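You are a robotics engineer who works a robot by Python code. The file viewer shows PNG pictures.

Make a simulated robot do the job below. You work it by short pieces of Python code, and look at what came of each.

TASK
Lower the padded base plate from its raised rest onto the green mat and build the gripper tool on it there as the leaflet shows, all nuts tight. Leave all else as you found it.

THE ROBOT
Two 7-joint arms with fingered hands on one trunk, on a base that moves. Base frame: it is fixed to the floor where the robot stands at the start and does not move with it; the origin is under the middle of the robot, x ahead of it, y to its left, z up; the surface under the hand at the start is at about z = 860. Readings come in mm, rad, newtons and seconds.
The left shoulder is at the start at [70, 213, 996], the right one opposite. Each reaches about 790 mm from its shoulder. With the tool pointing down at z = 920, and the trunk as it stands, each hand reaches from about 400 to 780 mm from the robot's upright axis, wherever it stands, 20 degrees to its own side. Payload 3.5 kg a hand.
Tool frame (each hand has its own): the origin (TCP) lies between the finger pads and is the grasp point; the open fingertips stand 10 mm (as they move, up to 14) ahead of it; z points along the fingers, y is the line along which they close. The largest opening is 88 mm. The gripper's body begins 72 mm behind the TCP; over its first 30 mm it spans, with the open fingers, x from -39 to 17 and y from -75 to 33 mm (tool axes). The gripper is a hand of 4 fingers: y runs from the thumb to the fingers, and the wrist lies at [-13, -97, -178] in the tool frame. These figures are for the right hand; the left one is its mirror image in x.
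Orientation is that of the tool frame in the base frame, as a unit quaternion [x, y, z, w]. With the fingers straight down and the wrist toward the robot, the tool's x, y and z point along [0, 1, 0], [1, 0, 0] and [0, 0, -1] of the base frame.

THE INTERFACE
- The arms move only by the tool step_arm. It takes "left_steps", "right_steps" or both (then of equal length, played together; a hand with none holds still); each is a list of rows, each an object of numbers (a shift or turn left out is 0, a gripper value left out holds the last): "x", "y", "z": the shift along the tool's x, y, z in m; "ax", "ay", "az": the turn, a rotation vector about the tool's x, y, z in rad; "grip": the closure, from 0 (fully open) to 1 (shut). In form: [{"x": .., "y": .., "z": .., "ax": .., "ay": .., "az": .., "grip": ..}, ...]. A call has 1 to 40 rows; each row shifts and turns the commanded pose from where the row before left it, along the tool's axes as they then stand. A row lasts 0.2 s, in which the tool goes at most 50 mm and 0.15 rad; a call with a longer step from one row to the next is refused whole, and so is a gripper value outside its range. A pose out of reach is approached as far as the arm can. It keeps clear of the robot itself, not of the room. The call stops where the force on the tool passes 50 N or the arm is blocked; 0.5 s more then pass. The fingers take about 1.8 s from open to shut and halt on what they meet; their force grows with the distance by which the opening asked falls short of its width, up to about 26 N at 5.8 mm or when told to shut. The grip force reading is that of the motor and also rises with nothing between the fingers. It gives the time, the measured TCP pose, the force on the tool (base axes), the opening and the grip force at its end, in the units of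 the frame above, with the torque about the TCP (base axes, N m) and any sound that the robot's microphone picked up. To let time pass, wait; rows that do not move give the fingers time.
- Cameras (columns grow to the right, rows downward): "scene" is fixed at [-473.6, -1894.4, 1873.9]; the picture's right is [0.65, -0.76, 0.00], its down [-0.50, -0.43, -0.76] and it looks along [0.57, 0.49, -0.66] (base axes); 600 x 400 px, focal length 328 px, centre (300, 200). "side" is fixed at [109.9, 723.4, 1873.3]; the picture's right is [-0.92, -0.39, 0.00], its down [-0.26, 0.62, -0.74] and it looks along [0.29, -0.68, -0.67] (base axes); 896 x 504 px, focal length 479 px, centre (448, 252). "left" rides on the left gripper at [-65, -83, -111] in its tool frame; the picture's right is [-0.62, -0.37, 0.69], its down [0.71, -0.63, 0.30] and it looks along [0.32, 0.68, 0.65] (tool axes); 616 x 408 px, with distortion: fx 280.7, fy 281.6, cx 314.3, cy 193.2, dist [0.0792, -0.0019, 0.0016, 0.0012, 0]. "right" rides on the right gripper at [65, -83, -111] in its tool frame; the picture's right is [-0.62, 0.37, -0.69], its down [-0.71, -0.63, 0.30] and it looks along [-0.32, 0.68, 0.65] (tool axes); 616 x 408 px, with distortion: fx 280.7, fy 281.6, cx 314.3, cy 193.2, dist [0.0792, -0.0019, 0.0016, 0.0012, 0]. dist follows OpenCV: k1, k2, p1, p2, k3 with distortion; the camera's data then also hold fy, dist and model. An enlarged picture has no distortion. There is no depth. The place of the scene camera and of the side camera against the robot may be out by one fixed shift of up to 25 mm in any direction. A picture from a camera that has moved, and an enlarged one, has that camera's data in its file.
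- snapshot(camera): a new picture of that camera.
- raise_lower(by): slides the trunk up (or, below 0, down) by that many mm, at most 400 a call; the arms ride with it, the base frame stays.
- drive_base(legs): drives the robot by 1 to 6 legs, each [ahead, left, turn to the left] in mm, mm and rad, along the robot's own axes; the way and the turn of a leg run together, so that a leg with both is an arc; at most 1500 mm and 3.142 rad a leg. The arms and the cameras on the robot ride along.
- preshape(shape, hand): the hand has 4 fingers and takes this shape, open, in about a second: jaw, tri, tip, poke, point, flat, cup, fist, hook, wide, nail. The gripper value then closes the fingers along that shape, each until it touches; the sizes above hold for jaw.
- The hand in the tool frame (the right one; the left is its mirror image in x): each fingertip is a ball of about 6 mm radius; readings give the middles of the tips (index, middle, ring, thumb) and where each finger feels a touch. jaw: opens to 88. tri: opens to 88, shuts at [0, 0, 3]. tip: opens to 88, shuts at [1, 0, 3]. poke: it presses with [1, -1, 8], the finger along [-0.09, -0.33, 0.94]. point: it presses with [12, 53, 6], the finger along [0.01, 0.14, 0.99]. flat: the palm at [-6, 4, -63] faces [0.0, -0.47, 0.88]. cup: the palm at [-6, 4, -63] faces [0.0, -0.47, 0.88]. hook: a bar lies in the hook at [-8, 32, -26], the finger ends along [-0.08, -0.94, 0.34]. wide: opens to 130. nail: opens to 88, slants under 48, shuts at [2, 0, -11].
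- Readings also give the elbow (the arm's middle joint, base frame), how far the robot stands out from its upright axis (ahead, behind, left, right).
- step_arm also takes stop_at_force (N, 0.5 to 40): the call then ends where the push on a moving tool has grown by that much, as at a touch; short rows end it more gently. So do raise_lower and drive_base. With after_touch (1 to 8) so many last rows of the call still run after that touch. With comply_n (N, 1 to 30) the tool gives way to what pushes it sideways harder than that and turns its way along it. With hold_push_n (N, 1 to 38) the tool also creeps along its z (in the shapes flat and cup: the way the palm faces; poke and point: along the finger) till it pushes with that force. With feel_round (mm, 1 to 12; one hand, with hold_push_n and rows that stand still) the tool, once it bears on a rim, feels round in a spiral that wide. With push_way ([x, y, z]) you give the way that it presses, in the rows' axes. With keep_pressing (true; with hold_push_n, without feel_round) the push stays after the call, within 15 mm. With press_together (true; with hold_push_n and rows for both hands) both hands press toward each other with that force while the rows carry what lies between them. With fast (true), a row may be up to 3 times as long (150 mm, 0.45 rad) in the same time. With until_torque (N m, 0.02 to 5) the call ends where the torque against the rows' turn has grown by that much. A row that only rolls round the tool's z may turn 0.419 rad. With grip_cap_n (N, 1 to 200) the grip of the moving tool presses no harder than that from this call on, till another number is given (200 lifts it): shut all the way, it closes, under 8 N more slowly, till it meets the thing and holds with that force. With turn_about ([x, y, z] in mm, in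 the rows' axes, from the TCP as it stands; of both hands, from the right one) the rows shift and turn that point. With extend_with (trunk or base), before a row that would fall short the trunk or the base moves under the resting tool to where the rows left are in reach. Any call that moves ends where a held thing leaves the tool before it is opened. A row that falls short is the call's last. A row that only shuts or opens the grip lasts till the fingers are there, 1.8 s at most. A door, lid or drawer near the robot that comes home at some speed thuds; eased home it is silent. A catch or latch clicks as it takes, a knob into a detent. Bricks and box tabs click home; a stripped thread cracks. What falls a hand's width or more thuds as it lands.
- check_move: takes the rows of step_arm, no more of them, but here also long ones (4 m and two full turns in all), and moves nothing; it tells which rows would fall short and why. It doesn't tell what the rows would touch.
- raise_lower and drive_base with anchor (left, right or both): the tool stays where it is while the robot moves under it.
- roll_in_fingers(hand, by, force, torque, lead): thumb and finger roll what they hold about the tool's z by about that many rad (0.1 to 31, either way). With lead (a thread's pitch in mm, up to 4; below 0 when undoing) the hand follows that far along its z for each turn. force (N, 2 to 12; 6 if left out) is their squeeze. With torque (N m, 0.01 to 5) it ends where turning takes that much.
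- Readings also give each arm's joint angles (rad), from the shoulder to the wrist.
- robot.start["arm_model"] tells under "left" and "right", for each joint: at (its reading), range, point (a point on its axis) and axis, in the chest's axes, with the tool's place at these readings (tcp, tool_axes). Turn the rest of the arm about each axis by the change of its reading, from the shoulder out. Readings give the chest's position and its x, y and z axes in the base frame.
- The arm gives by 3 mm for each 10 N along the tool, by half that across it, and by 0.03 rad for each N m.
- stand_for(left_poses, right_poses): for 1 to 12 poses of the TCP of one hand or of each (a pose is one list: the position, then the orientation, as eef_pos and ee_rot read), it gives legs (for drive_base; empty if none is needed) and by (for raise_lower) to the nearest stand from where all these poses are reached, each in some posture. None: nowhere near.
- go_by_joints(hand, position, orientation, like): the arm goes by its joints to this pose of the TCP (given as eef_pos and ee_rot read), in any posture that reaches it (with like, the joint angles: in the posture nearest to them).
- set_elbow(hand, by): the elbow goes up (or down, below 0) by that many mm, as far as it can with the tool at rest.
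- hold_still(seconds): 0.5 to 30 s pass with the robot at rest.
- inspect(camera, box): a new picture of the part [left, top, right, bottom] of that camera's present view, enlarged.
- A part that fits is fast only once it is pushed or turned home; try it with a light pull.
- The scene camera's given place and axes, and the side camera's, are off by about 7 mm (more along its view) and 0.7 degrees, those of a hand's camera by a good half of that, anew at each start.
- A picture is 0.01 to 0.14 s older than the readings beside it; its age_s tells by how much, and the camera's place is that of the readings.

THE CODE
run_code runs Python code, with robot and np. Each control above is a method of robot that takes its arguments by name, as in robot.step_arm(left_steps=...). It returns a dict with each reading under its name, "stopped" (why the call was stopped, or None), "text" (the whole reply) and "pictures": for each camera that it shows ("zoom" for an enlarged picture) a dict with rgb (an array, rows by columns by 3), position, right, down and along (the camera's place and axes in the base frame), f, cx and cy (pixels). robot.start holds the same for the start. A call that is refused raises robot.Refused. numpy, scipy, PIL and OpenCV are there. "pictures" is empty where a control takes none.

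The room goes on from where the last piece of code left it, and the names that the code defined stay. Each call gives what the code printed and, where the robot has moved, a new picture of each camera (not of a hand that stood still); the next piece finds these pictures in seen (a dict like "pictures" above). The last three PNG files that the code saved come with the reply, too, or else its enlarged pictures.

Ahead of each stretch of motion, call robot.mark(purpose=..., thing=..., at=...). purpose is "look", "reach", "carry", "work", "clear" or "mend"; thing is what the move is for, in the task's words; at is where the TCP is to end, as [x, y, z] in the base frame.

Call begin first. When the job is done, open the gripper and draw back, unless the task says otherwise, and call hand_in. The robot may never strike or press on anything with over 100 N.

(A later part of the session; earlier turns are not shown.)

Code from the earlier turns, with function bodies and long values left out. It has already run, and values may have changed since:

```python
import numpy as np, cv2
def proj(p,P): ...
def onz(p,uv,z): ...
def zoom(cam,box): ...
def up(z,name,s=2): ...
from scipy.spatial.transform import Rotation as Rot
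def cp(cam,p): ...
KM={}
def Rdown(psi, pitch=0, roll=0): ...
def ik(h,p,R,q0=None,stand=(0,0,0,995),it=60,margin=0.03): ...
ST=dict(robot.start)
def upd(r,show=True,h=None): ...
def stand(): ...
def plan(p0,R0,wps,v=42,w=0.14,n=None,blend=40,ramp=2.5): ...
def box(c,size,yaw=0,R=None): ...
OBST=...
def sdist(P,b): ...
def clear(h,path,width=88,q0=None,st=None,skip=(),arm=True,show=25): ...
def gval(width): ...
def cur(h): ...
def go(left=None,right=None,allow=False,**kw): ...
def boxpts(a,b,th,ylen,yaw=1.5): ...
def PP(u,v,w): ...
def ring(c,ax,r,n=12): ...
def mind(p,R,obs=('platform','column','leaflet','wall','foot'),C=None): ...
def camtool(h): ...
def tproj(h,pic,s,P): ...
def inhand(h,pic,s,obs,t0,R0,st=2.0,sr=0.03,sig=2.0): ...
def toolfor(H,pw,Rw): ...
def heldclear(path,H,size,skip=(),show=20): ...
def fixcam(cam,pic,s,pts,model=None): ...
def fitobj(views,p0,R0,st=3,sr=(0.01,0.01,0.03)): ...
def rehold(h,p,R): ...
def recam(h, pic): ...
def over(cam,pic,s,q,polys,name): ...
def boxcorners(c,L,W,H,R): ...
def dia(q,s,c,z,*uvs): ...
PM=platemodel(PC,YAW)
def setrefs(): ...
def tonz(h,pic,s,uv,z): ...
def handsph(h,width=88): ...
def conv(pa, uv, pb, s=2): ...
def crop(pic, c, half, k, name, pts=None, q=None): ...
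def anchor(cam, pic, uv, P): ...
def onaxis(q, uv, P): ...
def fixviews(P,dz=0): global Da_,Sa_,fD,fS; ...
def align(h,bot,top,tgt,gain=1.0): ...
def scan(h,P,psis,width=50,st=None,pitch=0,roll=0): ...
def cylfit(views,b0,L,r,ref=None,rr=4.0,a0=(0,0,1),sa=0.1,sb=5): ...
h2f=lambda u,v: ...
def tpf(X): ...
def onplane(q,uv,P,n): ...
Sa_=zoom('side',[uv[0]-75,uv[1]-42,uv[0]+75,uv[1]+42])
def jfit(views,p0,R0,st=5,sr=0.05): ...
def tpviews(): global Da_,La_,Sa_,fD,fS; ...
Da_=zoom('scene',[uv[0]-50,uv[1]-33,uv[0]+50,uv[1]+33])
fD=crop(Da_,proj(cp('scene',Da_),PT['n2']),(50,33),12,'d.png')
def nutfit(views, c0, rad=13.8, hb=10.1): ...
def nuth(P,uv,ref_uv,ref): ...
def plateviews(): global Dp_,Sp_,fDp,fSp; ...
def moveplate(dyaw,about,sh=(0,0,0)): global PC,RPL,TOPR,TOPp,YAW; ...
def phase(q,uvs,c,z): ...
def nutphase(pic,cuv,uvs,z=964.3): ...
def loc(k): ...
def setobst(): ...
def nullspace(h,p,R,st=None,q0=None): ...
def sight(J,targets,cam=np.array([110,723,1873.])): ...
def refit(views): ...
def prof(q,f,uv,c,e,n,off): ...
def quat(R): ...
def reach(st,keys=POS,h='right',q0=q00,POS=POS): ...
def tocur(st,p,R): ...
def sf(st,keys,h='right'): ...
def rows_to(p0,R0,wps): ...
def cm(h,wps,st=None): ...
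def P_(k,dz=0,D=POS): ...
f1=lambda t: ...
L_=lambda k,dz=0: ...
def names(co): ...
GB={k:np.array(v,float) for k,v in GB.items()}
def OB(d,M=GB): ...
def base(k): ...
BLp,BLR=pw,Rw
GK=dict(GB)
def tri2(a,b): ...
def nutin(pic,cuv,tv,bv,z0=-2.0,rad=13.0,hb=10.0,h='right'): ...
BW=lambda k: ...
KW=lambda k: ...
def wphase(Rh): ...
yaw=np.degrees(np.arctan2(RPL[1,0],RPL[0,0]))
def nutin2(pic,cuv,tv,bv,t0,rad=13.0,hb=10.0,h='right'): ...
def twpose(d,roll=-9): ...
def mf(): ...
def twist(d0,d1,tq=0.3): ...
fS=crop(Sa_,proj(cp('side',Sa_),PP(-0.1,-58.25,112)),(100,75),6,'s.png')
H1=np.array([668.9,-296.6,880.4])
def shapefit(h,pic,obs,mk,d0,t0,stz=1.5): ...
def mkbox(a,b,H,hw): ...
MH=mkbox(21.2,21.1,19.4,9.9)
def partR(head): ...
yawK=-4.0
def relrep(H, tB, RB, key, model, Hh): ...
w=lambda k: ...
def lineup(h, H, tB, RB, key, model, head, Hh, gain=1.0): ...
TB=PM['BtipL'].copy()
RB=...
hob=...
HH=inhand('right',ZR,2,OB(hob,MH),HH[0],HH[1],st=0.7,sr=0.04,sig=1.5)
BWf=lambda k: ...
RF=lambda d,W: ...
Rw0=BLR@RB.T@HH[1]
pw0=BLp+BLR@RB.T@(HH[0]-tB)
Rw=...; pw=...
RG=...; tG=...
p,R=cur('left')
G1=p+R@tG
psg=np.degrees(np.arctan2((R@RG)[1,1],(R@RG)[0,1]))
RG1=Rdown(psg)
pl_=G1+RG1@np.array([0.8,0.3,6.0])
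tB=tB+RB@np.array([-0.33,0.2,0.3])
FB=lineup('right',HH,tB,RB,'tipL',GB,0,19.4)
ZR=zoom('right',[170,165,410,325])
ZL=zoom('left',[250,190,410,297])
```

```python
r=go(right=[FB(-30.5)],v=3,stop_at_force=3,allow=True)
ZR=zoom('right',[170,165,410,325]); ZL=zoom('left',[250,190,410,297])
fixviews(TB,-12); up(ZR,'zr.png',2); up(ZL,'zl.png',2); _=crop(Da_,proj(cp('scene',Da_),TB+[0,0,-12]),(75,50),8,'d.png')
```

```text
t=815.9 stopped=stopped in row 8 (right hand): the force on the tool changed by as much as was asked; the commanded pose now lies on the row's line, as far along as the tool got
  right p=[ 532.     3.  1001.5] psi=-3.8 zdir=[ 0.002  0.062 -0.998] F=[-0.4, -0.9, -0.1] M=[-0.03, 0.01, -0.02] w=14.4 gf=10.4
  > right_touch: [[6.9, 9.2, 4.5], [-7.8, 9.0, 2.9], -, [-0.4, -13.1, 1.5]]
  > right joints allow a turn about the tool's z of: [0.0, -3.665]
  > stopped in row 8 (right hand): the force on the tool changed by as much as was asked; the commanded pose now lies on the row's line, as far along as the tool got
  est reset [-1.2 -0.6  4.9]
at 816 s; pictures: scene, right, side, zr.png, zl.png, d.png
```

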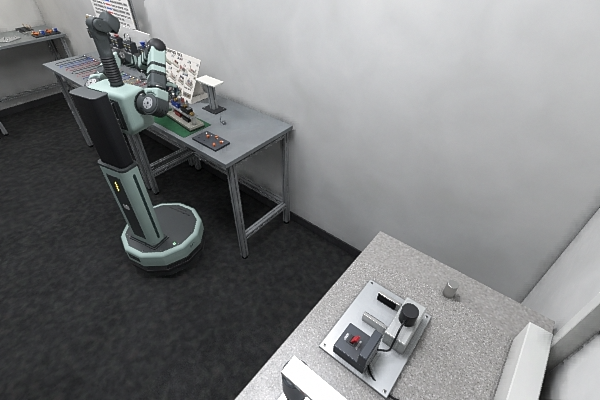

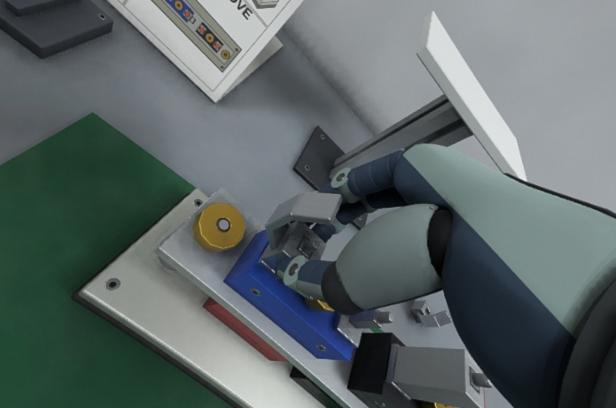

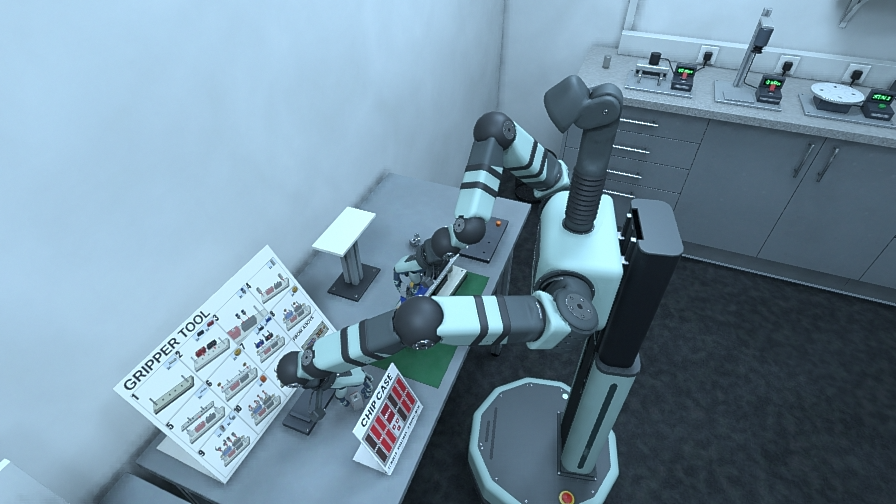

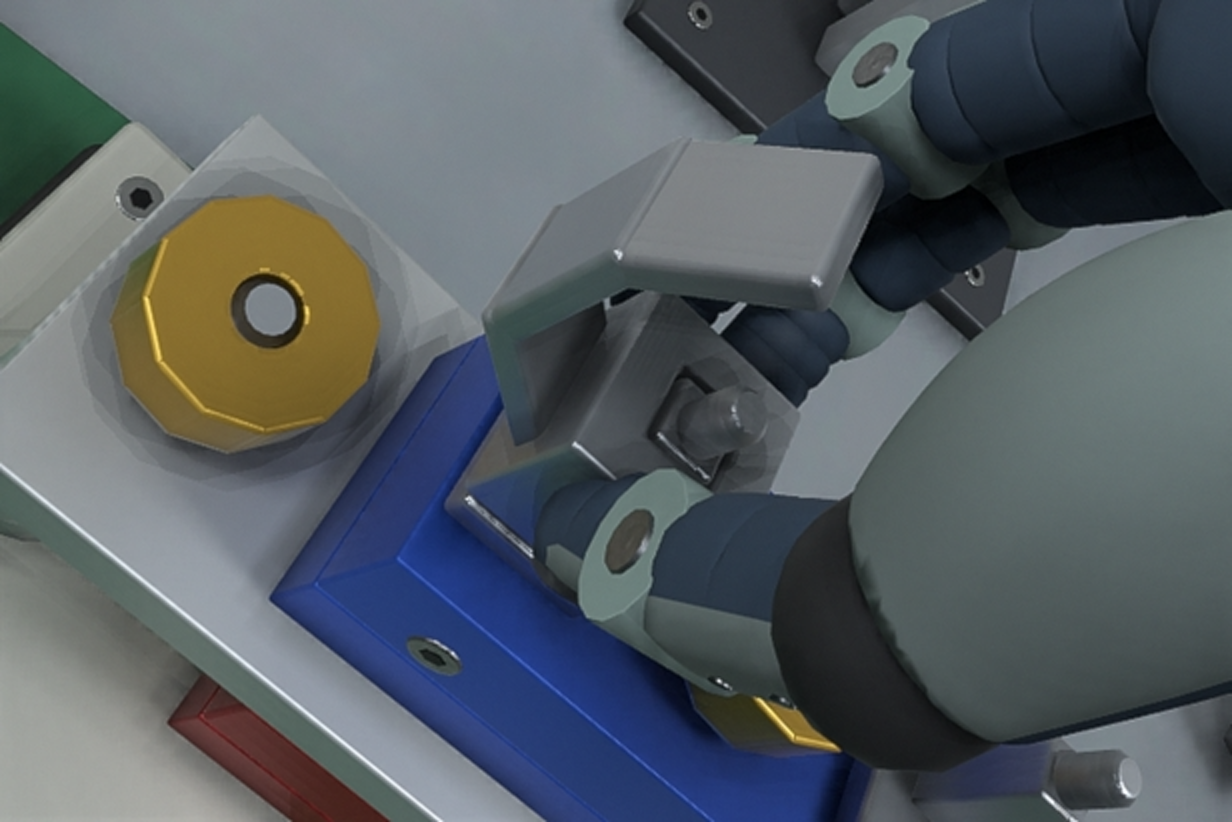

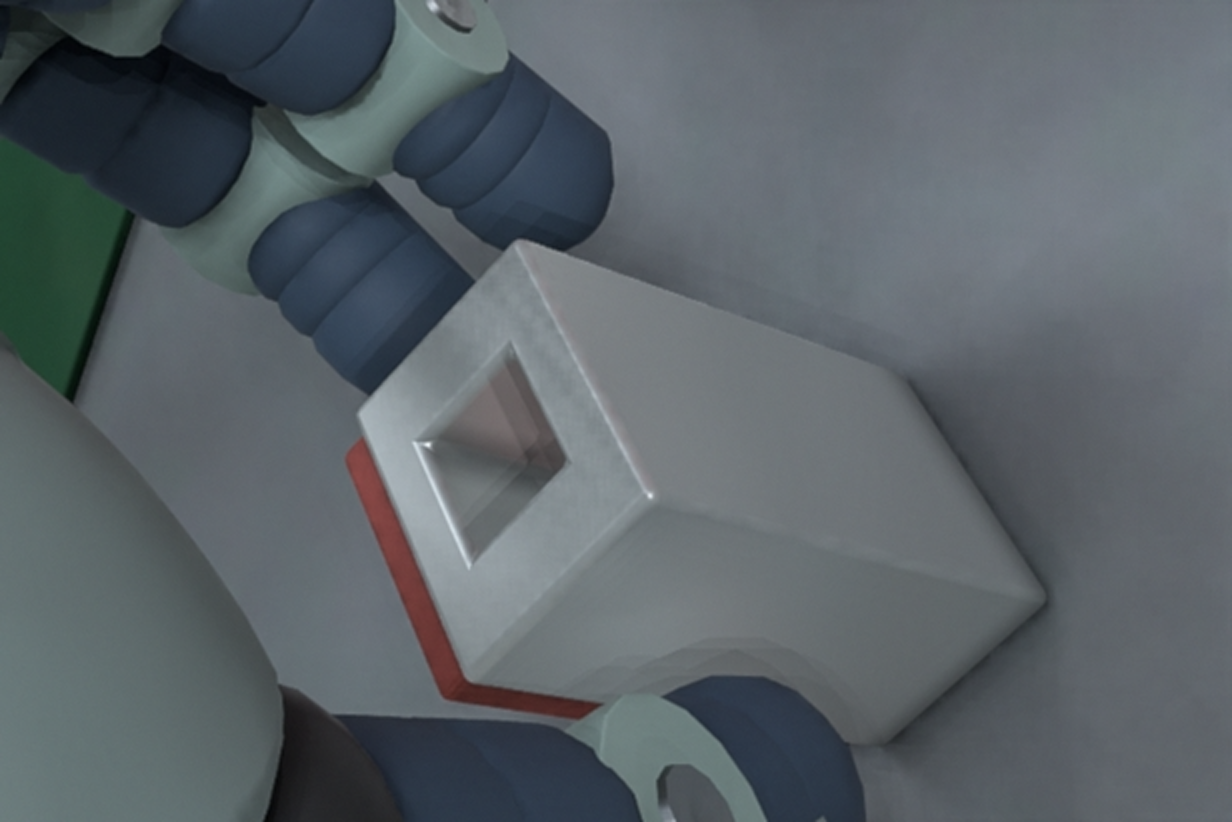

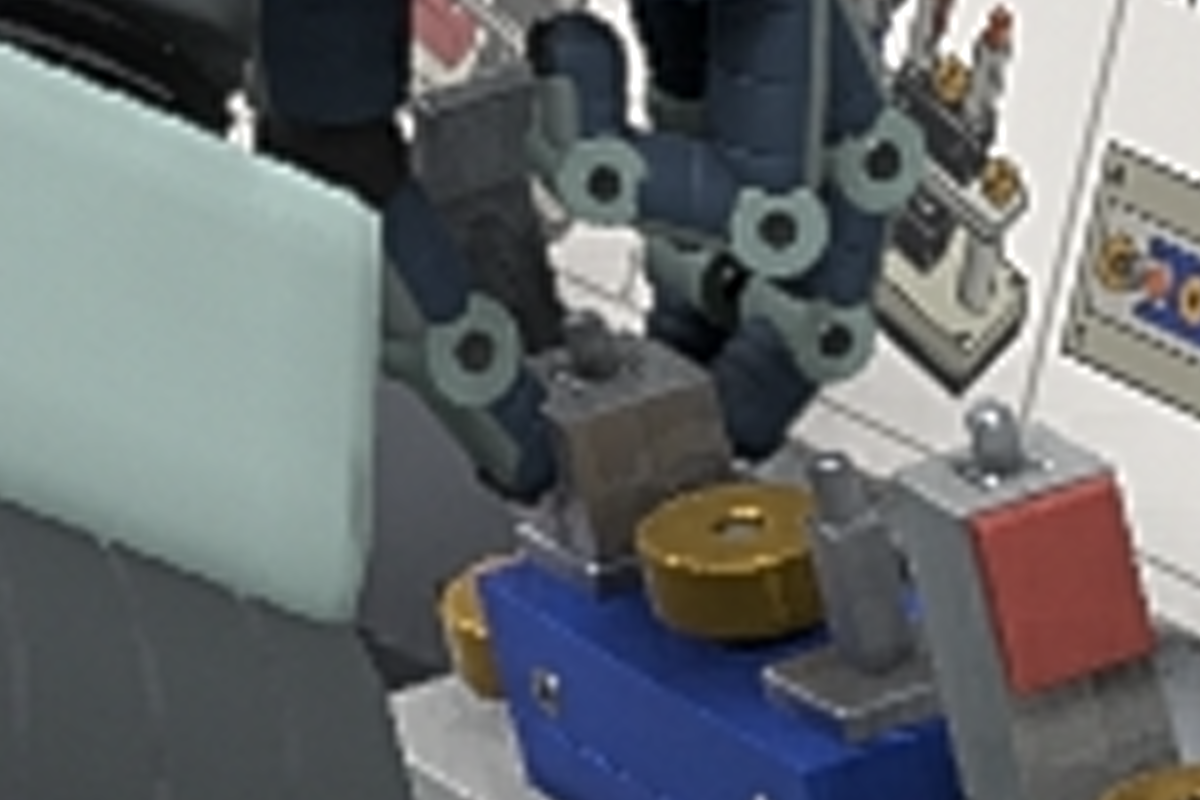

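```python
MG1=mkbox(17.55,21.5,43.2,10.0)
tG,RG=inhand('left',ZL,2,OB({'tmp':(518,236),'tmm':(653,497),'tpp':(355,414),'tpm':(467,684),'bmp':(904,373),'bmm':(1049,598),'bpm':(880,747),'hmp':(511,339),'hpp':(413,441),'hpm':(470,569),'hmm':(574,462)},MG1),np.array([-0.8,-0.3,-6.]),np.eye(3),st=1.5,sr=0.03)
print(ST['left_fingertips'])
```

```text
inhand t [-0.3 -0.6 -8. ] rot [ 0.5 -0.5  0.4] res px [-1.  0.  0.  0. -2. -1. -2. -1. -2. -1.  1.  1.  1.  0.  2.  1.  3.  2.
  0. -2. -1.  1.]
[[-7.7, 23.1, 4.1], [7.4, 22.0, 3.5], [19.8, -6.6, -46.3], [0.3, -23.6, 3.4]]
at 816 s; pictures: none, as the robot has not moved
```

```python
pR,RR=cur('right')
robot.mark(purpose='clear',thing='hook finger on the blue gripper block (left hand grips the second straight finger)',at=list((pR+[0,0,70]).round()))
r=upd(robot.step_arm(left_steps=[dict(grip=gval(11))],right_steps=[dict(grip=gval(33))],grip_cap_n=9))
OBST.pop('g1',None)
OBST['hkL']=box(PP(-0.5,88.9,103.7),(21.2,21.2,19.4),yaw); OBST['hkLa']=box(PP(-0.8,88.9+18,126),(14.5,14,45),yaw)
pR,RR=cur('right'); pL,RL=cur('left')
HG=(tG,RG)
TBk=PM['KtipR'].copy(); RBk=Rdown(yawK); pB2,RB2=toolfor(HG,TBk+[0,0,43.2+8],RBk)
H1h=H1+[0,0,44]; RH1=Rdown(61.6)
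WR=[(pR+[0,0,68],RR,15),(np.array([585,-90,1085.]),Rdown(10),50),(np.array([640,-250,1050.]),Rdown(50),60),(H1h+[-4,4,40],RH1,25),(H1h,RH1)]
WL=[(pL+[0,0,25],RL,10),(pL+[8,-15,130],Rdown(-115),60),(np.array([560,80,1110.]),Rdown(-55),80),(pB2+[8,40,16],RB2,20),(pB2,RB2)]
pl=plan(*cur('left'),WL,v=36); pr=plan(*cur('right'),WR,n=len(pl)); print(len(pl))
q=clear('left',pl,width=22); q=clear('right',pr,width=35)
heldclear(pl,(HG[0]+HG[1]@[0,0,43.1],HG[1]@np.diag([1,-1,-1.])),(24,22,43))
print([round(np.linalg.norm(a[0]-b[0])) for a,b in zip(pl,pr)])
go(left=WL,right=WR,v=36,dry=True);
ZL=zoom('left',[250,190,410,297]); up(ZL,'zl.png',2)
```

```text
t=817.6 stopped=None
  left p=[539.7 262.7 896.8] psi=-124.1 zdir=[ 0.    -0.006 -1.   ] F=[0.2, 0.3, -0.1] M=[0.01, 0.03, 0.01] w=17.7 gf=8.7
  right p=[ 531.9    3.2 1001.3] psi=-4.0 zdir=[ 0.002  0.059 -0.998] F=[0.6, -0.5, 0.0] M=[0.03, 0.0, -0.01] w=32.0 gf=0.0
  > left_mean force: [-0.18, -0.06, 0.13]
  > left_touch: [[-6.5, 11.2, 2.9], [7.2, 10.6, 2.5], -, [0.1, -10.4, 2.3]]
  > right_mean force: [0.28, -0.29, 0.13]
  > left joints allow a turn about the tool's z of: [1.396, -4.887]
  > right joints allow a turn about the tool's z of: [0.0, -3.665]
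21
left ikerr 0.2 {}
right ikerr 0.2 {'h1': (1, 'tip', 20), 'blueG': (22, 'tip', 0), 'BtipL': (10, 'tip', 0), 'nutB': (16, 'tip', 0), 'hkL': (5, 'tip', 0), 'hkLa': (12, 'tip', 1)}
held {'table': (16, 0), 'KtipR': (8, 20)}
[278, 274, 267, 269, 269, 270, 272, 274, 275, 275, 273, 271, 268, 264, 261, 257, 254, 254, 253, 251, 251]
21 rows; ['every row is in reach']
at 818 s; pictures: scene, right, left, side, zl.png
```

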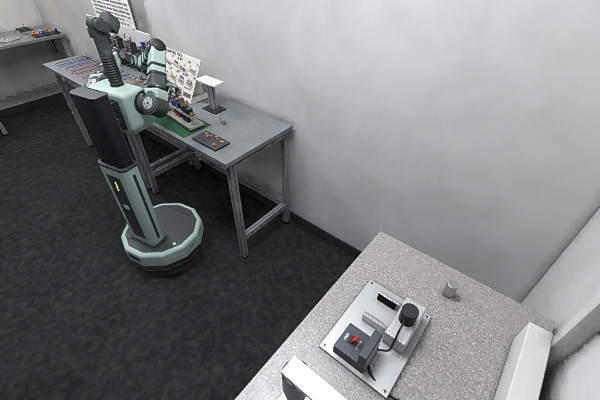

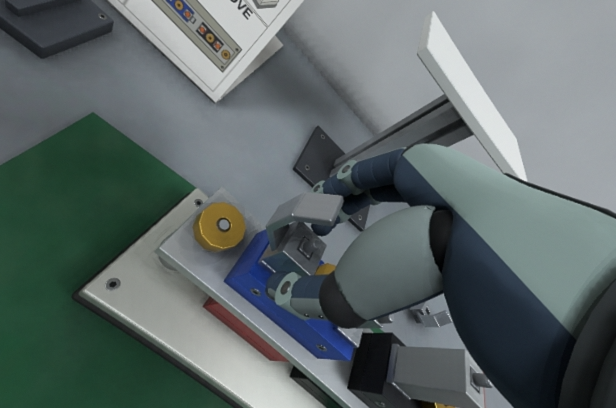

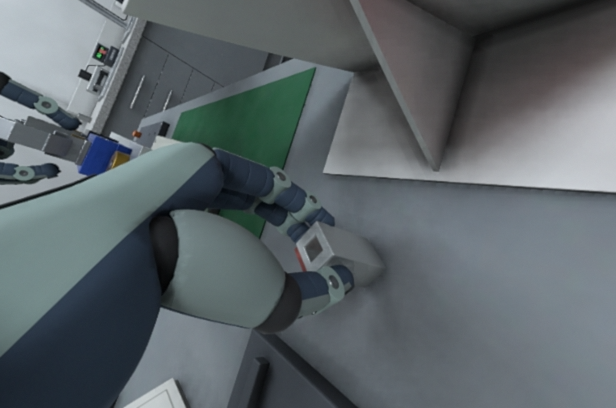

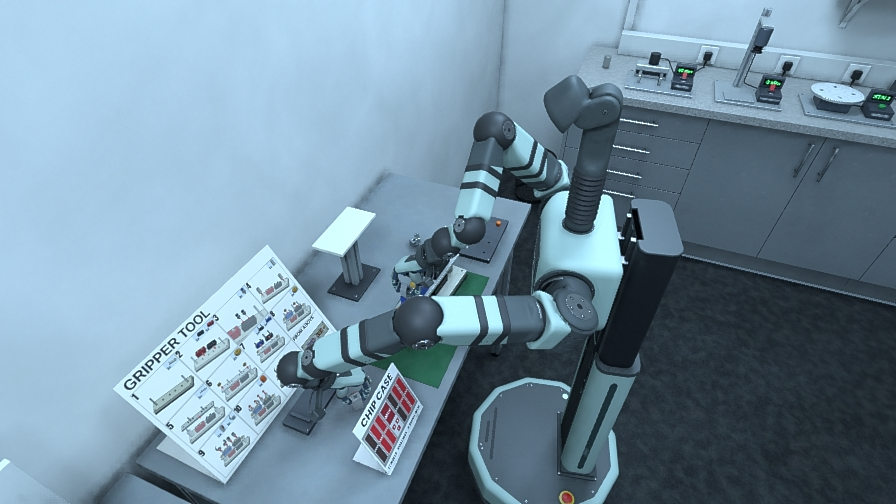

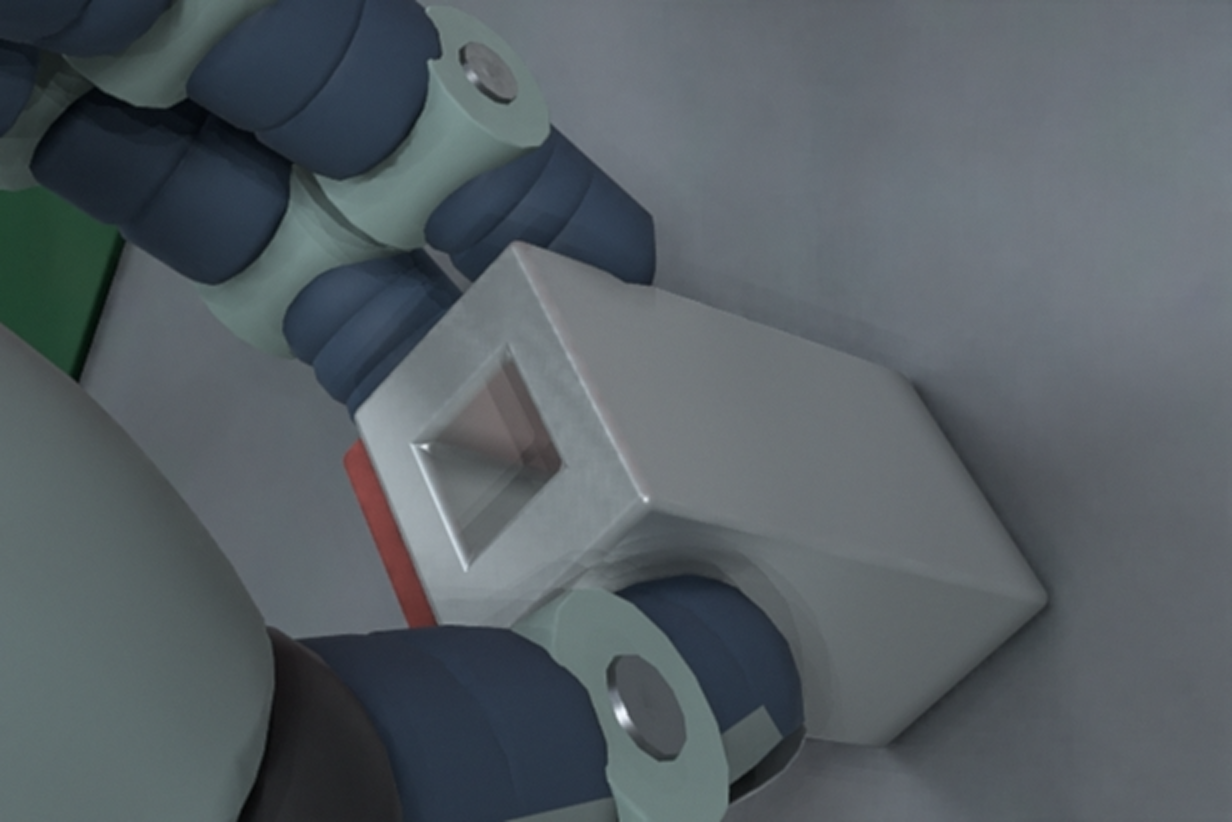

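```python
robot.mark(purpose='carry',thing='second straight finger to the right post of the black gripper block (right hand reaches for the second hook finger)',at=list(pB2.round(1)))
go(left=WL,right=WR,v=34,gr=gval(35))
ZL=zoom('left',[270,180,490,327])
fixviews(TBk,8); up(ZL,'zl.png',2)
```

```text
t=819.5 stopped=stopped in row 7 (left hand): the held thing left the tool; the commanded pose is now the measured one
  left p=[ 549.8  226.8 1029.4] psi=-106.7 zdir=[ 0.001 -0.008 -1.   ] F=[0.5, -0.2, -0.2] M=[-0.02, -0.03, -0.03] w=9.3 gf=8.8
  right p=[ 555.9  -34.2 1074.3] psi=2.3 zdir=[-0.002  0.032 -0.999] F=[0.7, 0.3, 0.0] M=[0.05, 0.02, 0.0] w=34.0 gf=0.0
  > left joints allow a turn about the tool's z of: [1.92, -4.363]
  > right joints allow a turn about the tool's z of: [0.524, -4.014]
  > heard: thud
  > stopped in row 7 (left hand): the held thing left the tool; the commanded pose is now the measured one
  est reset [ 34.1 399.3 -50.2]
  est reset [-113.   262.4  149.9]
Traceback (most recent call last):
  File "code307", line 2, in <module>
    go(left=WL,right=WR,v=34,gr=gval(35))
    ~~^^^^^^^^^^^^^^^^^^^^^^^^^^^^^^^^^^^
  File "code36", line 5, in go
    if not kw.get('dry') and r['stopped'] and not allow: raise RuntimeError('stopped: '+str(r['stopped']))
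                                                         ^^^^^^^^^^^^^^^^^^^^^^^^^^^^^^^^^^^^^^^^^^^^^^^^^
RuntimeError: stopped: stopped in row 7 (left hand): the held thing left the tool; the commanded pose is now the measured one
at 819 s; pictures: scene, right, left, side
```

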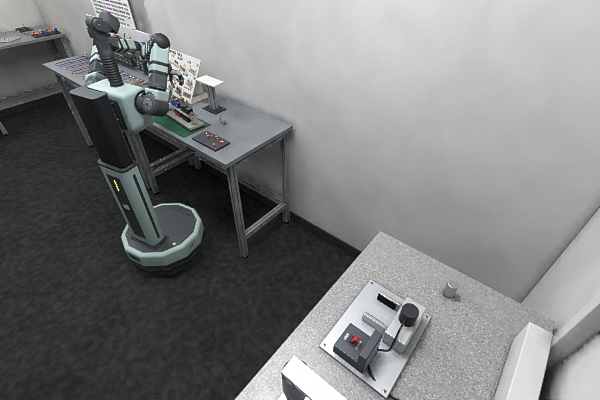

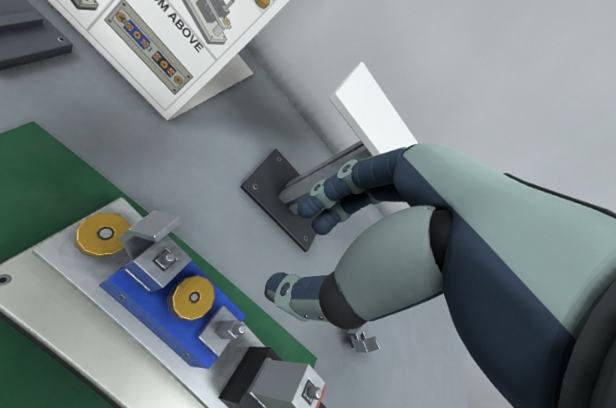

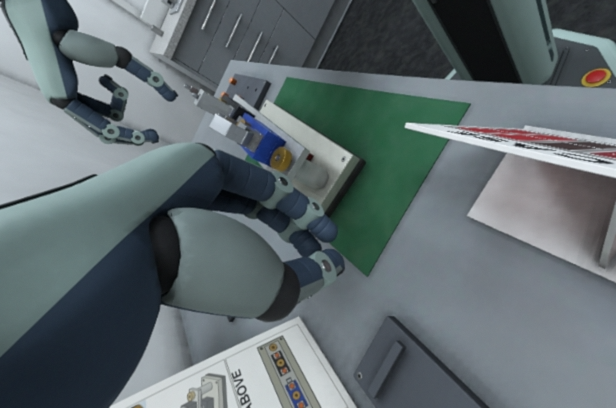

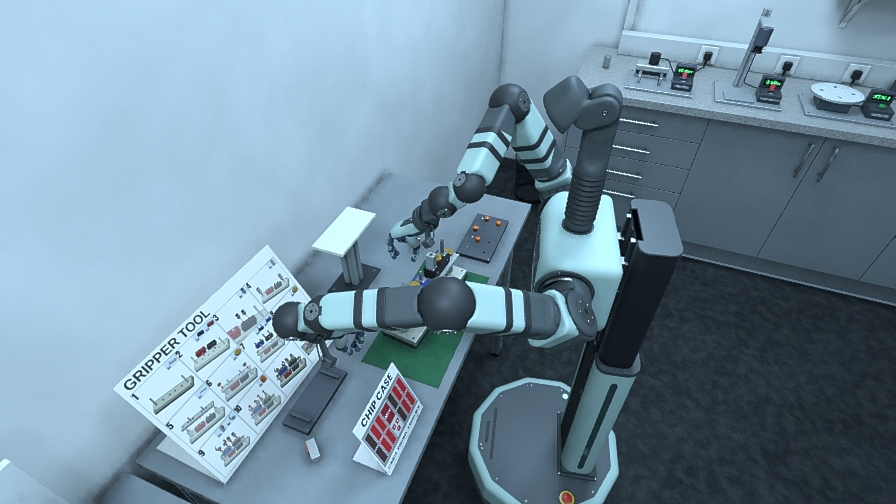

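```python
S1=zoom('side',[262,410,382,478]); up(S1,'s.png',1.4)
S2=zoom('side',[292,432,336,466]); up(S2,'s2.png',1.5)
q=cp('side',S2); print(S2['rgb'].shape)
P0=onz(cp('side',seen['side']),(312,449),872); print(P0, proj(cp('scene',seen['scene']),P0))
uv=proj(cp('scene',seen['scene']),P0); D1=zoom('scene',[uv[0]-40,uv[1]-27,uv[0]+40,uv[1]+27]); up(D1,'d.png',1.5)
```

```text
(504, 896, 3)
[572.86850233 393.27982725 872.        ] [151.97079303  96.94737146]
at 819 s; pictures: s.png, s2.png, d.png
```

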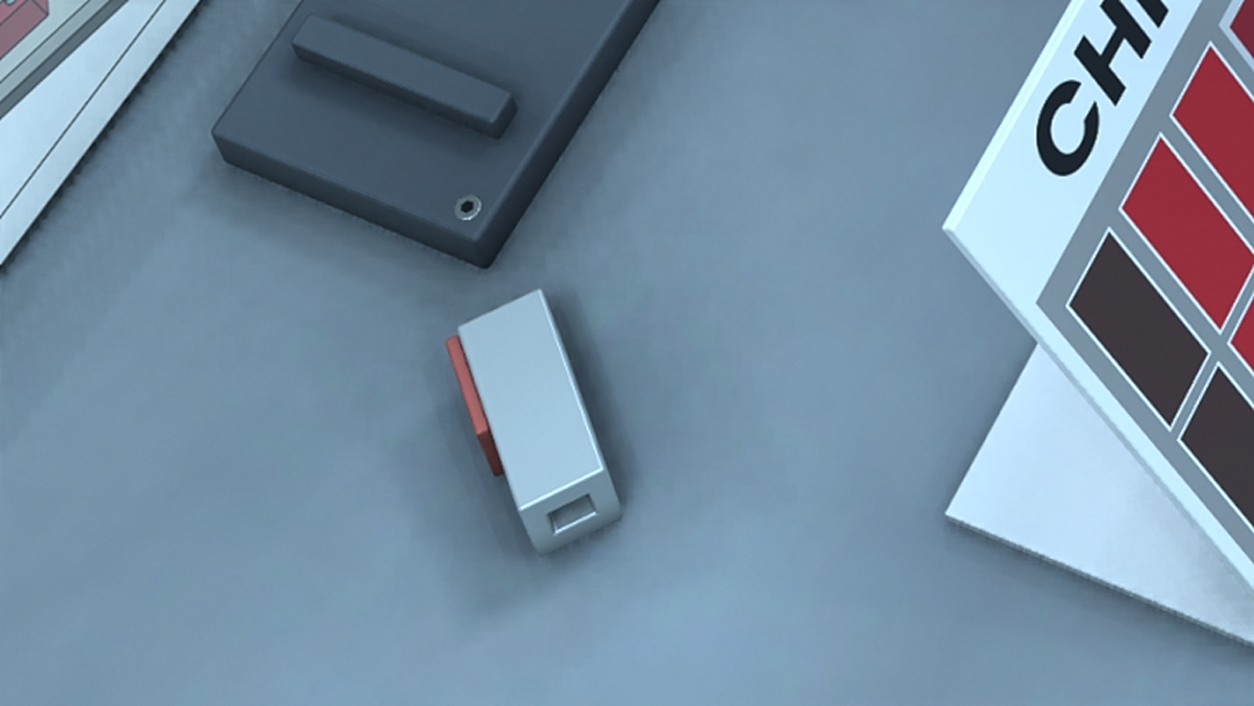

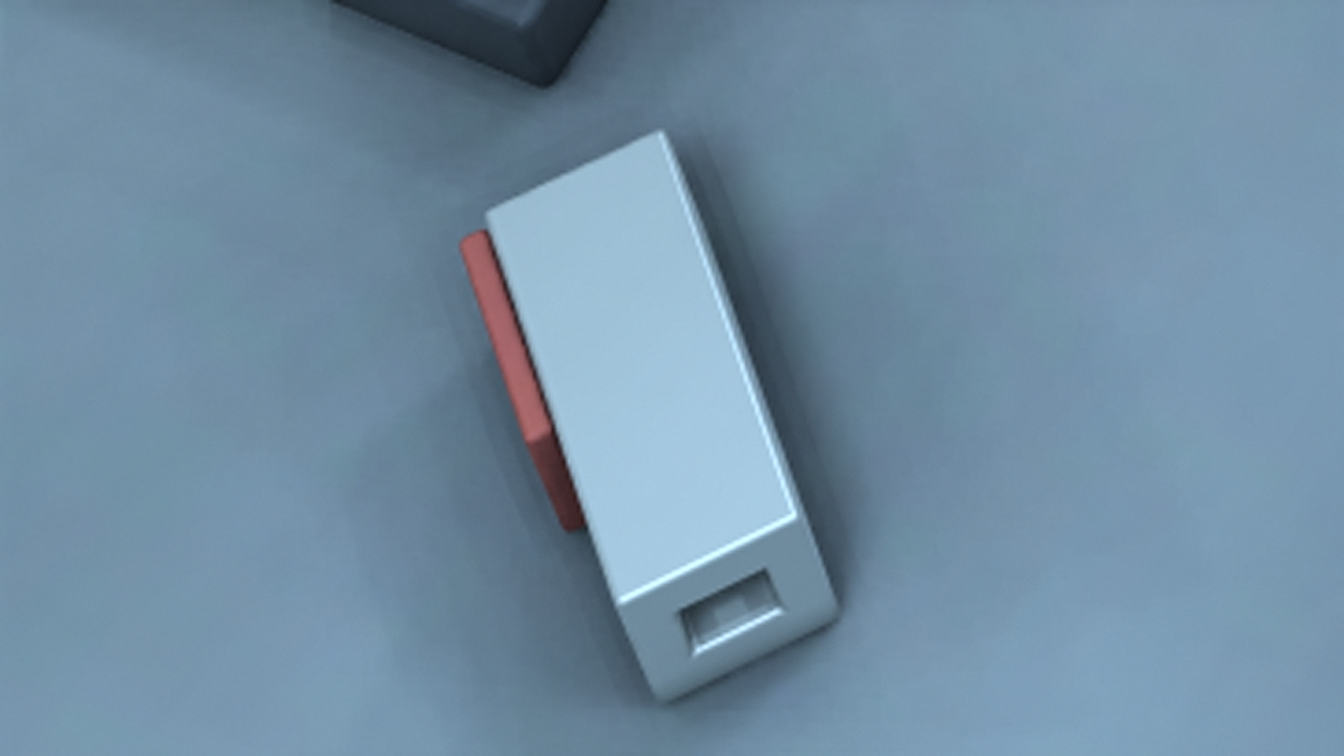

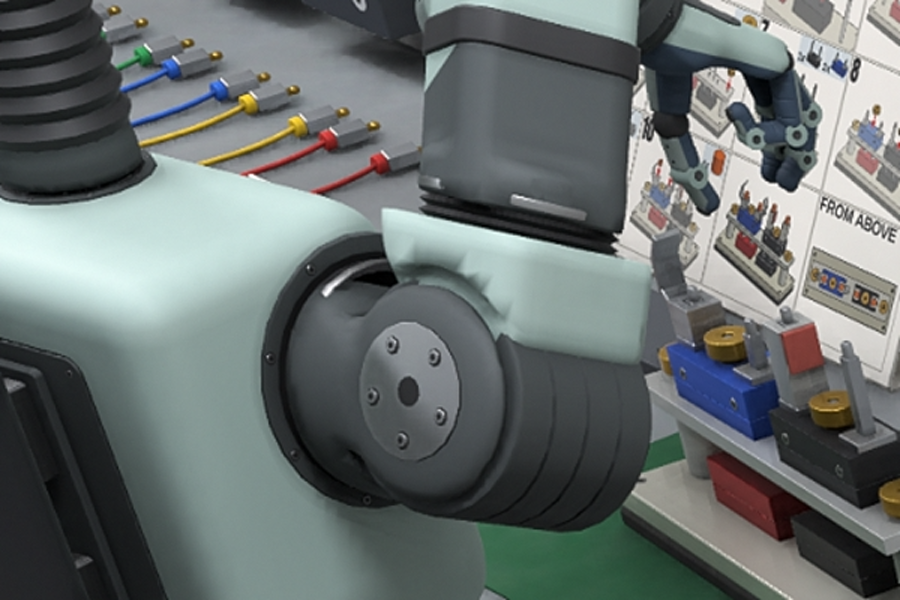

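```python
qS=cp('side',S2)
C=np.array([onz(qS,np.array(uv)/1.5,883.0) for uv in[(486,212),(662,129),(799,516),(618,603)]]); print(C.round(1),[round(np.linalg.norm(C[i]-C[(i+1)%4]),1) for i in range(4)])
a=(C[0]+C[1]-C[2]-C[3]); a/=np.linalg.norm(a); n=np.array([-a[1],a[0],0]); print('a head',np.degrees(np.arctan2(a[1],a[0])),'n head',np.degrees(np.arctan2(n[1],n[0])),(C[0]-C[1])@n)
print([((onz(qS,np.array(uv)/1.5,882.3)-(C[0]+C[1])/2)@np.c_[a,n]).round(1) for uv in[(460,240),(529,441)]])
cen=C.mean(0)-[0,0,10.75]; top=cen+a*21.6
# part frame as MG: x along the 21.5 side, y = pad normal, z from the top end down the bore
RGw=np.c_[np.cross(n,-a),n,-a]; print(RGw.round(2),top.round(1))
def pickpose(lean,topc=top,a=a,n=n,back=11.0,hgt=1.5):
    ps=np.degrees(np.arctan2(-n[1],-n[0])); R=Rdown(ps,0,-lean)
    M=topc-a*back+n*1.5+[0,0,hgt]; return M-R[:,2]*2.8,R
RGB=Rdown(yawK+90)
for lean in(0,10,20,30):
    p,R=pickpose(lean); H=(R.T@(top-p),R.T@RGw)
    print('lean',lean,p.round(1),R[:,2].round(2),H[0].round(1))
    pl=plan(*cur('left'),[(p+[0,0,80],R),(p,R)],v=40); q=clear('left',pl,width=36); print('  q',q.round(2))
    pb,Rb=toolfor(H,TBk+[0,0,43.2+8],RGB); pe=pb-[0,0,60]
    pl=plan(p,R,[(p+[0,0,120],R),(np.array([560,120,1130.]),Rdown(-110,0,25)),(pb+[0,20,20],Rb),(pb,Rb),(pe,Rb)],v=40); q=clear('left',pl,width=22,q0=q); print('  q',q.round(2),'elbow',ik('left',pe,Rb,q,stand())[2][3].round(),Rb[:,2].round(2))
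```

```text
[[590.  388.4 883. ]
 [579.3 374.8 883. ]
 [545.2 401.5 883. ]
 [556.1 415.2 883. ]] [np.float64(17.4), np.float64(43.3), np.float64(17.4), np.float64(43.2)]
a head -38.152283168418485 n head 51.84771683158152 17.38037365163957
[array([-1.1, 11.7]), array([-23.7,  11.6])]
[[-0.    0.62 -0.79]
 [ 0.    0.79  0.62]
 [ 1.    0.   -0.  ]] [584.6 381.6 872.2]
lean 0 [576.9 389.6 876.6] [ 0.  0. -1.] [11.   1.5  4.3]
left ikerr 41.6 {'table': (6, 'tip', 8), 'stand': (18, 'curl', 8)}
  q [ 1.6   0.46  0.17  0.36 -0.01 -1.83 -2.85]
left ikerr 59.9 {'table': (22, 'tip', 0), 'stand': (24, 'tip', 0), 'studR': (19, 'tip', 22), 'blackG': (22, 'finger', 22), 'KtipR': (6, 'tip', 22), 'nutK': (16, 'tip', 22), 'sA': (20, 'thumb', 21)}
  q [ 2.36 -0.37  0.34  2.36 -1.44  1.09 -2.97] elbow [ 379.   13. 1318.] [ 1.   -0.07  0.  ]
lean 10 [577.3 389.3 876.5] [-0.14  0.11 -0.98] [11.1  1.5  2.4]
left ikerr 48.6 {'table': (5, 'tip', 8), 'stand': (12, 'curl', 8)}
  q [ 1.44  0.38  0.11  0.06  0.   -1.98 -2.78]
left ikerr 81.4 {'table': (21, 'tip', 0), 'stand': (24, 'tip', 0), 'studR': (19, 'tip', 21), 'blackG': (23, 'tip', 21), 'KtipR': (6, 'tip', 21), 'nutK': (16, 'tip', 21), 'sA': (20, 'thumb', 20)}
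  q [ 2.32 -0.37  0.36  2.41 -1.44  1.11 -2.97] elbow [ 385.   14. 1311.] [ 0.98 -0.07 -0.17]
lean 20 [577.7 389.  876.4] [-0.27  0.21 -0.94] [10.8  1.5  0.4]
left ikerr 61.6 {'table': (4, 'tip', 8), 'stand': (6, 'curl', 8)}
  q [ 1.44  0.33 -0.02  0.06  0.   -1.98 -2.7 ]
left ikerr 97.5 {'table': (19, 'tip', 0), 'stand': (21, 'curl', 0), 'studR': (19, 'tip', 21), 'blackG': (24, 'tip', 21), 'KtipR': (6, 'tip', 21), 'nutK': (16, 'tip', 21), 'sA': (20, 'thumb', 21)}
  q [ 2.07  0.17  0.94  2.44 -0.21  1.06 -2.49] elbow [ 400.  164. 1272.] [ 0.94 -0.07 -0.34]
lean 30 [578.  388.7 876.2] [-0.39  0.31 -0.87] [10.3  1.5 -1.4]
left ikerr 71.8 {'table': (3, 'tip', 8), 'leaflet': (14, 'wrist', 8), 'card': (24, 'forearm', 8), 'stand': (0, 'curl', 8)}
  q [ 1.43  0.29 -0.15  0.07  0.   -1.98 -2.63]
left ikerr 108.7 {'table': (18, 'tip', 0), 'leaflet': (22, 'wrist', 0), 'stand': (15, 'curl', 0), 'studR': (19, 'tip', 21), 'blackG': (24, 'tip', 21), 'KtipR': (6, 'tip', 21), 'nutK': (16, 'tip', 21), 'sA': (19, 'thumb', 21)}
  q [ 2.18  0.18  1.1   2.41  0.26  0.83 -1.94] elbow [ 382.  163. 1304.] [ 0.86 -0.06 -0.5 ]
at 819 s; pictures: none, as the robot has not moved
```

```python
rng_=np.random.default_rng(0)
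def mik(h,p,R,st=None,n=14):
    st=st or stand(); best=None; m=KM[h]; out=[]
    for i in range(n):
        q0=np.array(ST[h+'_joint angles']) if i==0 else m['rng'][:,0]+rng_.random(7)*(m['rng'][:,1]-m['rng'][:,0])
        q,e,J=ik(h,p,R,q0,st,it=50); out.append((e,q,J))
    out.sort(key=lambda x:x[0]); return out
def pick2(opt,lean,pitch=0,back=11.0,hgt=1.5):
    if opt==1: R=Rdown(np.degrees(np.arctan2(n[1],n[0])),pitch,lean)
    else: R=Rdown(np.degrees(np.arctan2(-n[1],-n[0])),pitch,-lean)
    M=top-a*back+n*1.5+[0,0,hgt]; return M-R[:,2]*2.8,R
def clr(h,p,R,J,width=36,lim=12,skip=()):
    C_,rad,nm=handsph(h,width); X=np.array(p)+C_@R.T
    X=np.vstack([X,[J[4]+(J[3]-J[4])*t for t in np.linspace(0,1,6)]]); rad=np.r_[rad,40,44,46,46,46,50]
    d={k:(sdist(X,b)-rad).min() for k,b in OBST.items() if k not in skip}; return {k:round(v) for k,v in d.items() if v<lim}
st=stand(); print(st)
for opt in(1,2):
  for lean in(0,15,30,45):
    p,R=pick2(opt,lean); H=(R.T@(top-p),R.T@RGw); pb,Rb=toolfor(H,TBk+[0,0,43.2+8],RGB)
    for cz in (st[3],1020):
        s_=(st[0],st[1],st[2],cz)
        o=mik('left',p,R,s_,8)[0]; o2=mik('left',pb,Rb,s_,10)[0]
        print(opt,lean,round(cz),'pick err %.0f'%o[0],o[1].round(1),clr('left',p,R,o[2]),'| place err %.0f'%o2[0],o2[1].round(1),o2[2][3].round(),o2[2][4].round())
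```

```text
(np.float64(125.88598607544392), -149.4, 0.24, 1145.6)
1 0 1146 pick err 0 [ 1.1  1.   2.2  1.4  1.4  0.8 -0.7] {'table': 6} | place err 67 [-0.1 -0.4  1.7  2.  -1.4 -0.2 -2.4] [151. -61. 882.] [ 234. -214. 1023.]
1 0 1020 pick err 0 [ 1.5 -0.3 -2.   1.5 -1.4  0.4  1.2] {'table': 6} | place err 110 [ 2.9 -0.4  1.3  2.   1.4  0.   2.4] [ 237.  -39. 1277.] [ 297. -196. 1130.]
1 15 1146 pick err 0 [ 2.1  0.5  0.4  1.5  0.9  0.1 -0.1] {'table': 4} | place err 112 [ 2.9 -0.4  1.5  2.2  1.4 -0.2  2.5] [ 245.  -38. 1401.] [ 258. -183. 1231.]
1 15 1020 pick err 0 [ 2.4  0.  -0.3  1.6  0.3 -0.3  0.2] {'table': 4} | place err 78 [ 2.9 -0.4  1.4  1.9  1.4 -0.2  2.2] [ 236.  -40. 1278.] [ 292. -212. 1146.]
1 30 1146 pick err 0 [ 1.9 -0.2 -0.5  1.4  0.2 -0.3  0.5] {'table': 3} | place err 155 [-1.1 -0.4  1.4  2.4 -0.8 -0.5  3. ] [ -54. -111. 1034.] [ 132. -168. 1144.]
1 30 1020 pick err 0 [ 2.2  0.4  0.6  1.3  1.4  0.  -0.4] {'table': 3} | place err 58 [ 2.9 -0.4  1.4  1.8  1.4 -0.3  2. ] [ 235.  -40. 1278.] [ 297. -226. 1170.]
1 45 1146 pick err 0 [ 1.7  0.2  0.6  0.9  1.4  0.1 -0.5] {'table': 1, 'stand': 9} | place err 62 [ 2.8 -0.4  1.4  1.9  1.4 -0.4  2. ] [ 279.  -30. 1389.] [ 300. -211. 1259.]
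1 45 1020 pick err 0 [ 2.1  0.1  0.2  1.1  1.3 -0.3 -0.4] {'table': 1, 'stand': 9} | place err 151 [ 2.9 -0.4  0.7  1.  -1.4 -2.  -2.6] [ 251.  -26. 1278.] [ 435. -135. 1342.]
2 0 1146 pick err 41 [ 1.4  0.4  0.2  0.1  0.  -2.  -2.9] {'table': 6} | place err 0 [ 1.5  0.2  1.   2.5 -1.3  1.   2.1] [ 425.  172. 1110.] [ 330.  -16. 1034.]
2 0 1020 pick err 38 [ 1.9  0.4  0.   0.4  0.1 -2.  -2.9] {'table': 6} | place err 0 [ 2.9  0.1  1.   2.5 -0.   0.9 -1.9] [ 232.  114. 1301.] [ 320.  -20. 1145.]
2 15 1146 pick err 52 [ 1.4  0.4  0.   0.1  0.  -2.  -2.7] {'table': 4, 'stand': 9} | place err 0 [ 2.5  0.1  0.9  2.5 -0.1  1.  -2.1] [ 337.  118. 1368.] [ 356.  -17. 1191.]
2 15 1020 pick err 51 [ 1.9  0.3 -0.1  0.4  0.1 -2.  -2.8] {'table': 4, 'stand': 9} | place err 0 [ 2.9  0.2  1.   2.4  0.1  0.5 -1.6] [ 208.  135. 1303.] [ 315.  -21. 1183.]
2 30 1146 pick err 70 [ 1.6  0.3 -0.2  0.4 -0.  -1.8 -2.6] {'table': 3, 'stand': 0} | place err 0 [ 2.1  0.3  1.5  2.4  0.7  0.6 -1.8] [ 374.  193. 1295.] [ 359.  -22. 1235.]
2 30 1020 pick err 66 [ 1.8  0.2 -0.3  0.5  0.  -2.  -2.7] {'table': 3, 'stand': 0} | place err 0 [ 2.9  0.3  1.   2.2  0.1  0.2 -1.5] [ 205.  146. 1301.] [ 329.  -19. 1216.]
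2 45 1146 pick err 85 [ 1.5  0.2 -0.3  0.3  0.  -2.  -2.6] {'table': 1, 'leaflet': -25, 'leafstrut': 0, 'stand': -9} | place err 0 [ 2.7  0.2  1.   2.3  0.1  0.2 -1.5] [ 289.  133. 1399.] [ 377.  -23. 1265.]
2 45 1020 pick err 87 [ 1.8  0.1 -0.4  0.6 -0.2 -2.  -2.4] {'table': 1, 'leaflet': -25, 'leafstrut': 0, 'stand': -9} | place err 0 [ 2.9  0.3  1.1  2.1  0.1 -0.2 -1.4] [ 220.  150. 1297.] [ 356.  -18. 1242.]
at 819 s; pictures: none, as the robot has not moved
```

```python
import time as _t
t0=_t.time()
def marg(h,q): m=KM[h]['rng']; return np.minimum(q-m[:,0],m[:,1]-q).min()
qp=np.array([1.6,0.46,0.17,0.6,0,-1.6,-2.8]); qb=np.array([2.5,0.1,0.9,2.4,-0.1,1.0,-2.1])
for dx,dy,th in[(0,80,.24),(0,130,.24),(0,180,.24),(0,130,0.1),(0,130,0.0),(0,180,0.0),(0,230,0.1),(0,230,.24),(0,280,.24)]:
    s_=(st[0]+dx,st[1]+dy,th,st[3]); out=[]
    for lean in(0,15):
        p,R=pick2(2,lean); H=(R.T@(top-p),R.T@RGw); pb,Rb=toolfor(H,TBk+[0,0,43.2+8],RGB)
        q,e,J=ik('left',p,R,qp,s_); q2,e2,J2=ik('left',pb,Rb,qb,s_); q3,e3,J3=ik('left',pb-[0,0,60],Rb,q2,s_)
        out.append('L%d pick %.0f %s place %.0f %.0f %s el %s'%(lean,e,q.round(1),e2,e3,q3.round(1),J3[3].round()))
    print((dx,dy,th),*out,sep='\n    ')
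print(_t.time()-t0)
```

```text
(0, 80, 0.24)
    L0 pick 0 [ 1.6  0.3  0.2  0.3  0.  -1.9 -2.8] place 0 5 [ 1.8 -0.4  1.3  2.2  1.4  1.6 -1.3] el [ 431.   89. 1197.]
    L15 pick 26 [ 1.4  0.2  0.1  0.1  0.  -2.  -2.6] place 0 0 [ 2.4 -0.4  1.1  2.2  0.5  1.2 -1.5] el [ 364.   74. 1330.]
(0, 130, 0.24)
    L0 pick 0 [ 1.8  0.3  0.2  0.8  0.  -1.6 -2.7] place 0 18 [ 2.  -0.4  1.   2.1 -0.2  1.4 -2.5] el [ 416.  137. 1249.]
    L15 pick 0 [ 1.6  0.2  0.1  0.4  0.1 -1.9 -2.6] place 0 0 [ 2.1 -0.4  1.3  2.1  0.7  1.1 -1.6] el [ 403.  131. 1276.]
(0, 180, 0.24)
    L0 pick 0 [ 1.9  0.3  0.3  1.   0.1 -1.5 -2.6] place 0 22 [ 1.8 -0.4  1.1  1.9 -0.4  1.3 -3. ] el [ 434.  191. 1183.]
    L15 pick 0 [ 1.7  0.1  0.2  0.7  0.1 -1.7 -2.6] place 0 0 [ 1.8 -0.4  1.4  1.9  0.6  1.2 -2.2] el [ 432.  188. 1189.]
(0, 130, 0.1)
    L0 pick 0 [ 1.9  0.5  0.1  1.   0.1 -1.5 -2.7] place 0 0 [ 2.  -0.3  1.1  2.2  0.4  1.6 -2. ] el [ 444.  110. 1240.]
    L15 pick 0 [ 1.8  0.3  0.   0.8  0.1 -1.7 -2.7] place 0 0 [ 2.1 -0.4  1.3  2.1  1.2  1.2 -1.2] el [ 423.   91. 1271.]
(0, 130, 0.0)
    L0 pick 0 [ 2.   0.6 -0.   1.1  0.1 -1.4 -2.8] place 0 0 [ 1.9 -0.2  1.1  2.2  0.5  1.6 -2.1] el [ 476.  112. 1217.]
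    L15 pick 0 [ 1.9  0.5 -0.1  1.   0.1 -1.6 -2.7] place 0 5 [ 2.1 -0.4  1.3  2.2  1.4  1.1 -0.8] el [ 432.   61. 1274.]
(0, 180, 0.0)
    L0 pick 0 [ 2.1  0.6  0.   1.3  0.1 -1.3 -2.7] place 0 0 [ 1.6 -0.3  1.3  2.   1.2  1.6 -1.7] el [ 471.  123. 1158.]
    L15 pick 0 [ 2.   0.4  0.   1.1  0.2 -1.5 -2.6] place 0 0 [ 1.8 -0.4  1.4  2.   1.4  1.2 -1.2] el [ 456.  111. 1213.]
(0, 230, 0.1)
    L0 pick 0 [ 2.   0.4  0.2  1.3  0.1 -1.3 -2.6] place 0 21 [ 1.7 -0.4  1.1  1.8 -0.3  1.3 -3. ] el [ 455.  196. 1165.]
    L15 pick 0 [ 1.9  0.3  0.2  1.1  0.2 -1.5 -2.5] place 0 0 [ 1.6 -0.4  1.5  1.8  0.6  1.3 -2.4] el [ 456.  196. 1140.]
(0, 230, 0.24)
    L0 pick 0 [ 1.9  0.3  0.3  1.1  0.1 -1.4 -2.6] place 25 45 [ 1.6 -0.4  1.2  1.8 -0.2  1.2 -3. ] el [ 436.  240. 1156.]
    L15 pick 0 [ 1.8  0.1  0.2  0.9  0.2 -1.6 -2.5] place 18 13 [ 1.4 -0.4  1.5  1.8  0.1  1.2 -3. ] el [ 430.  237. 1088.]
(0, 280, 0.24)
    L0 pick 0 [ 1.9  0.2  0.4  1.2  0.1 -1.3 -2.5] place 67 80 [ 1.5 -0.4  1.4  1.7  0.   1.1 -3. ] el [ 436.  289. 1129.]
    L15 pick 0 [ 1.8  0.   0.3  0.9  0.2 -1.5 -2.4] place 57 54 [ 1.4 -0.4  1.5  1.7  0.1  1.1 -3. ] el [ 430.  287. 1087.]
0.5443100929260254
at 819 s; pictures: none, as the robot has not moved
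```

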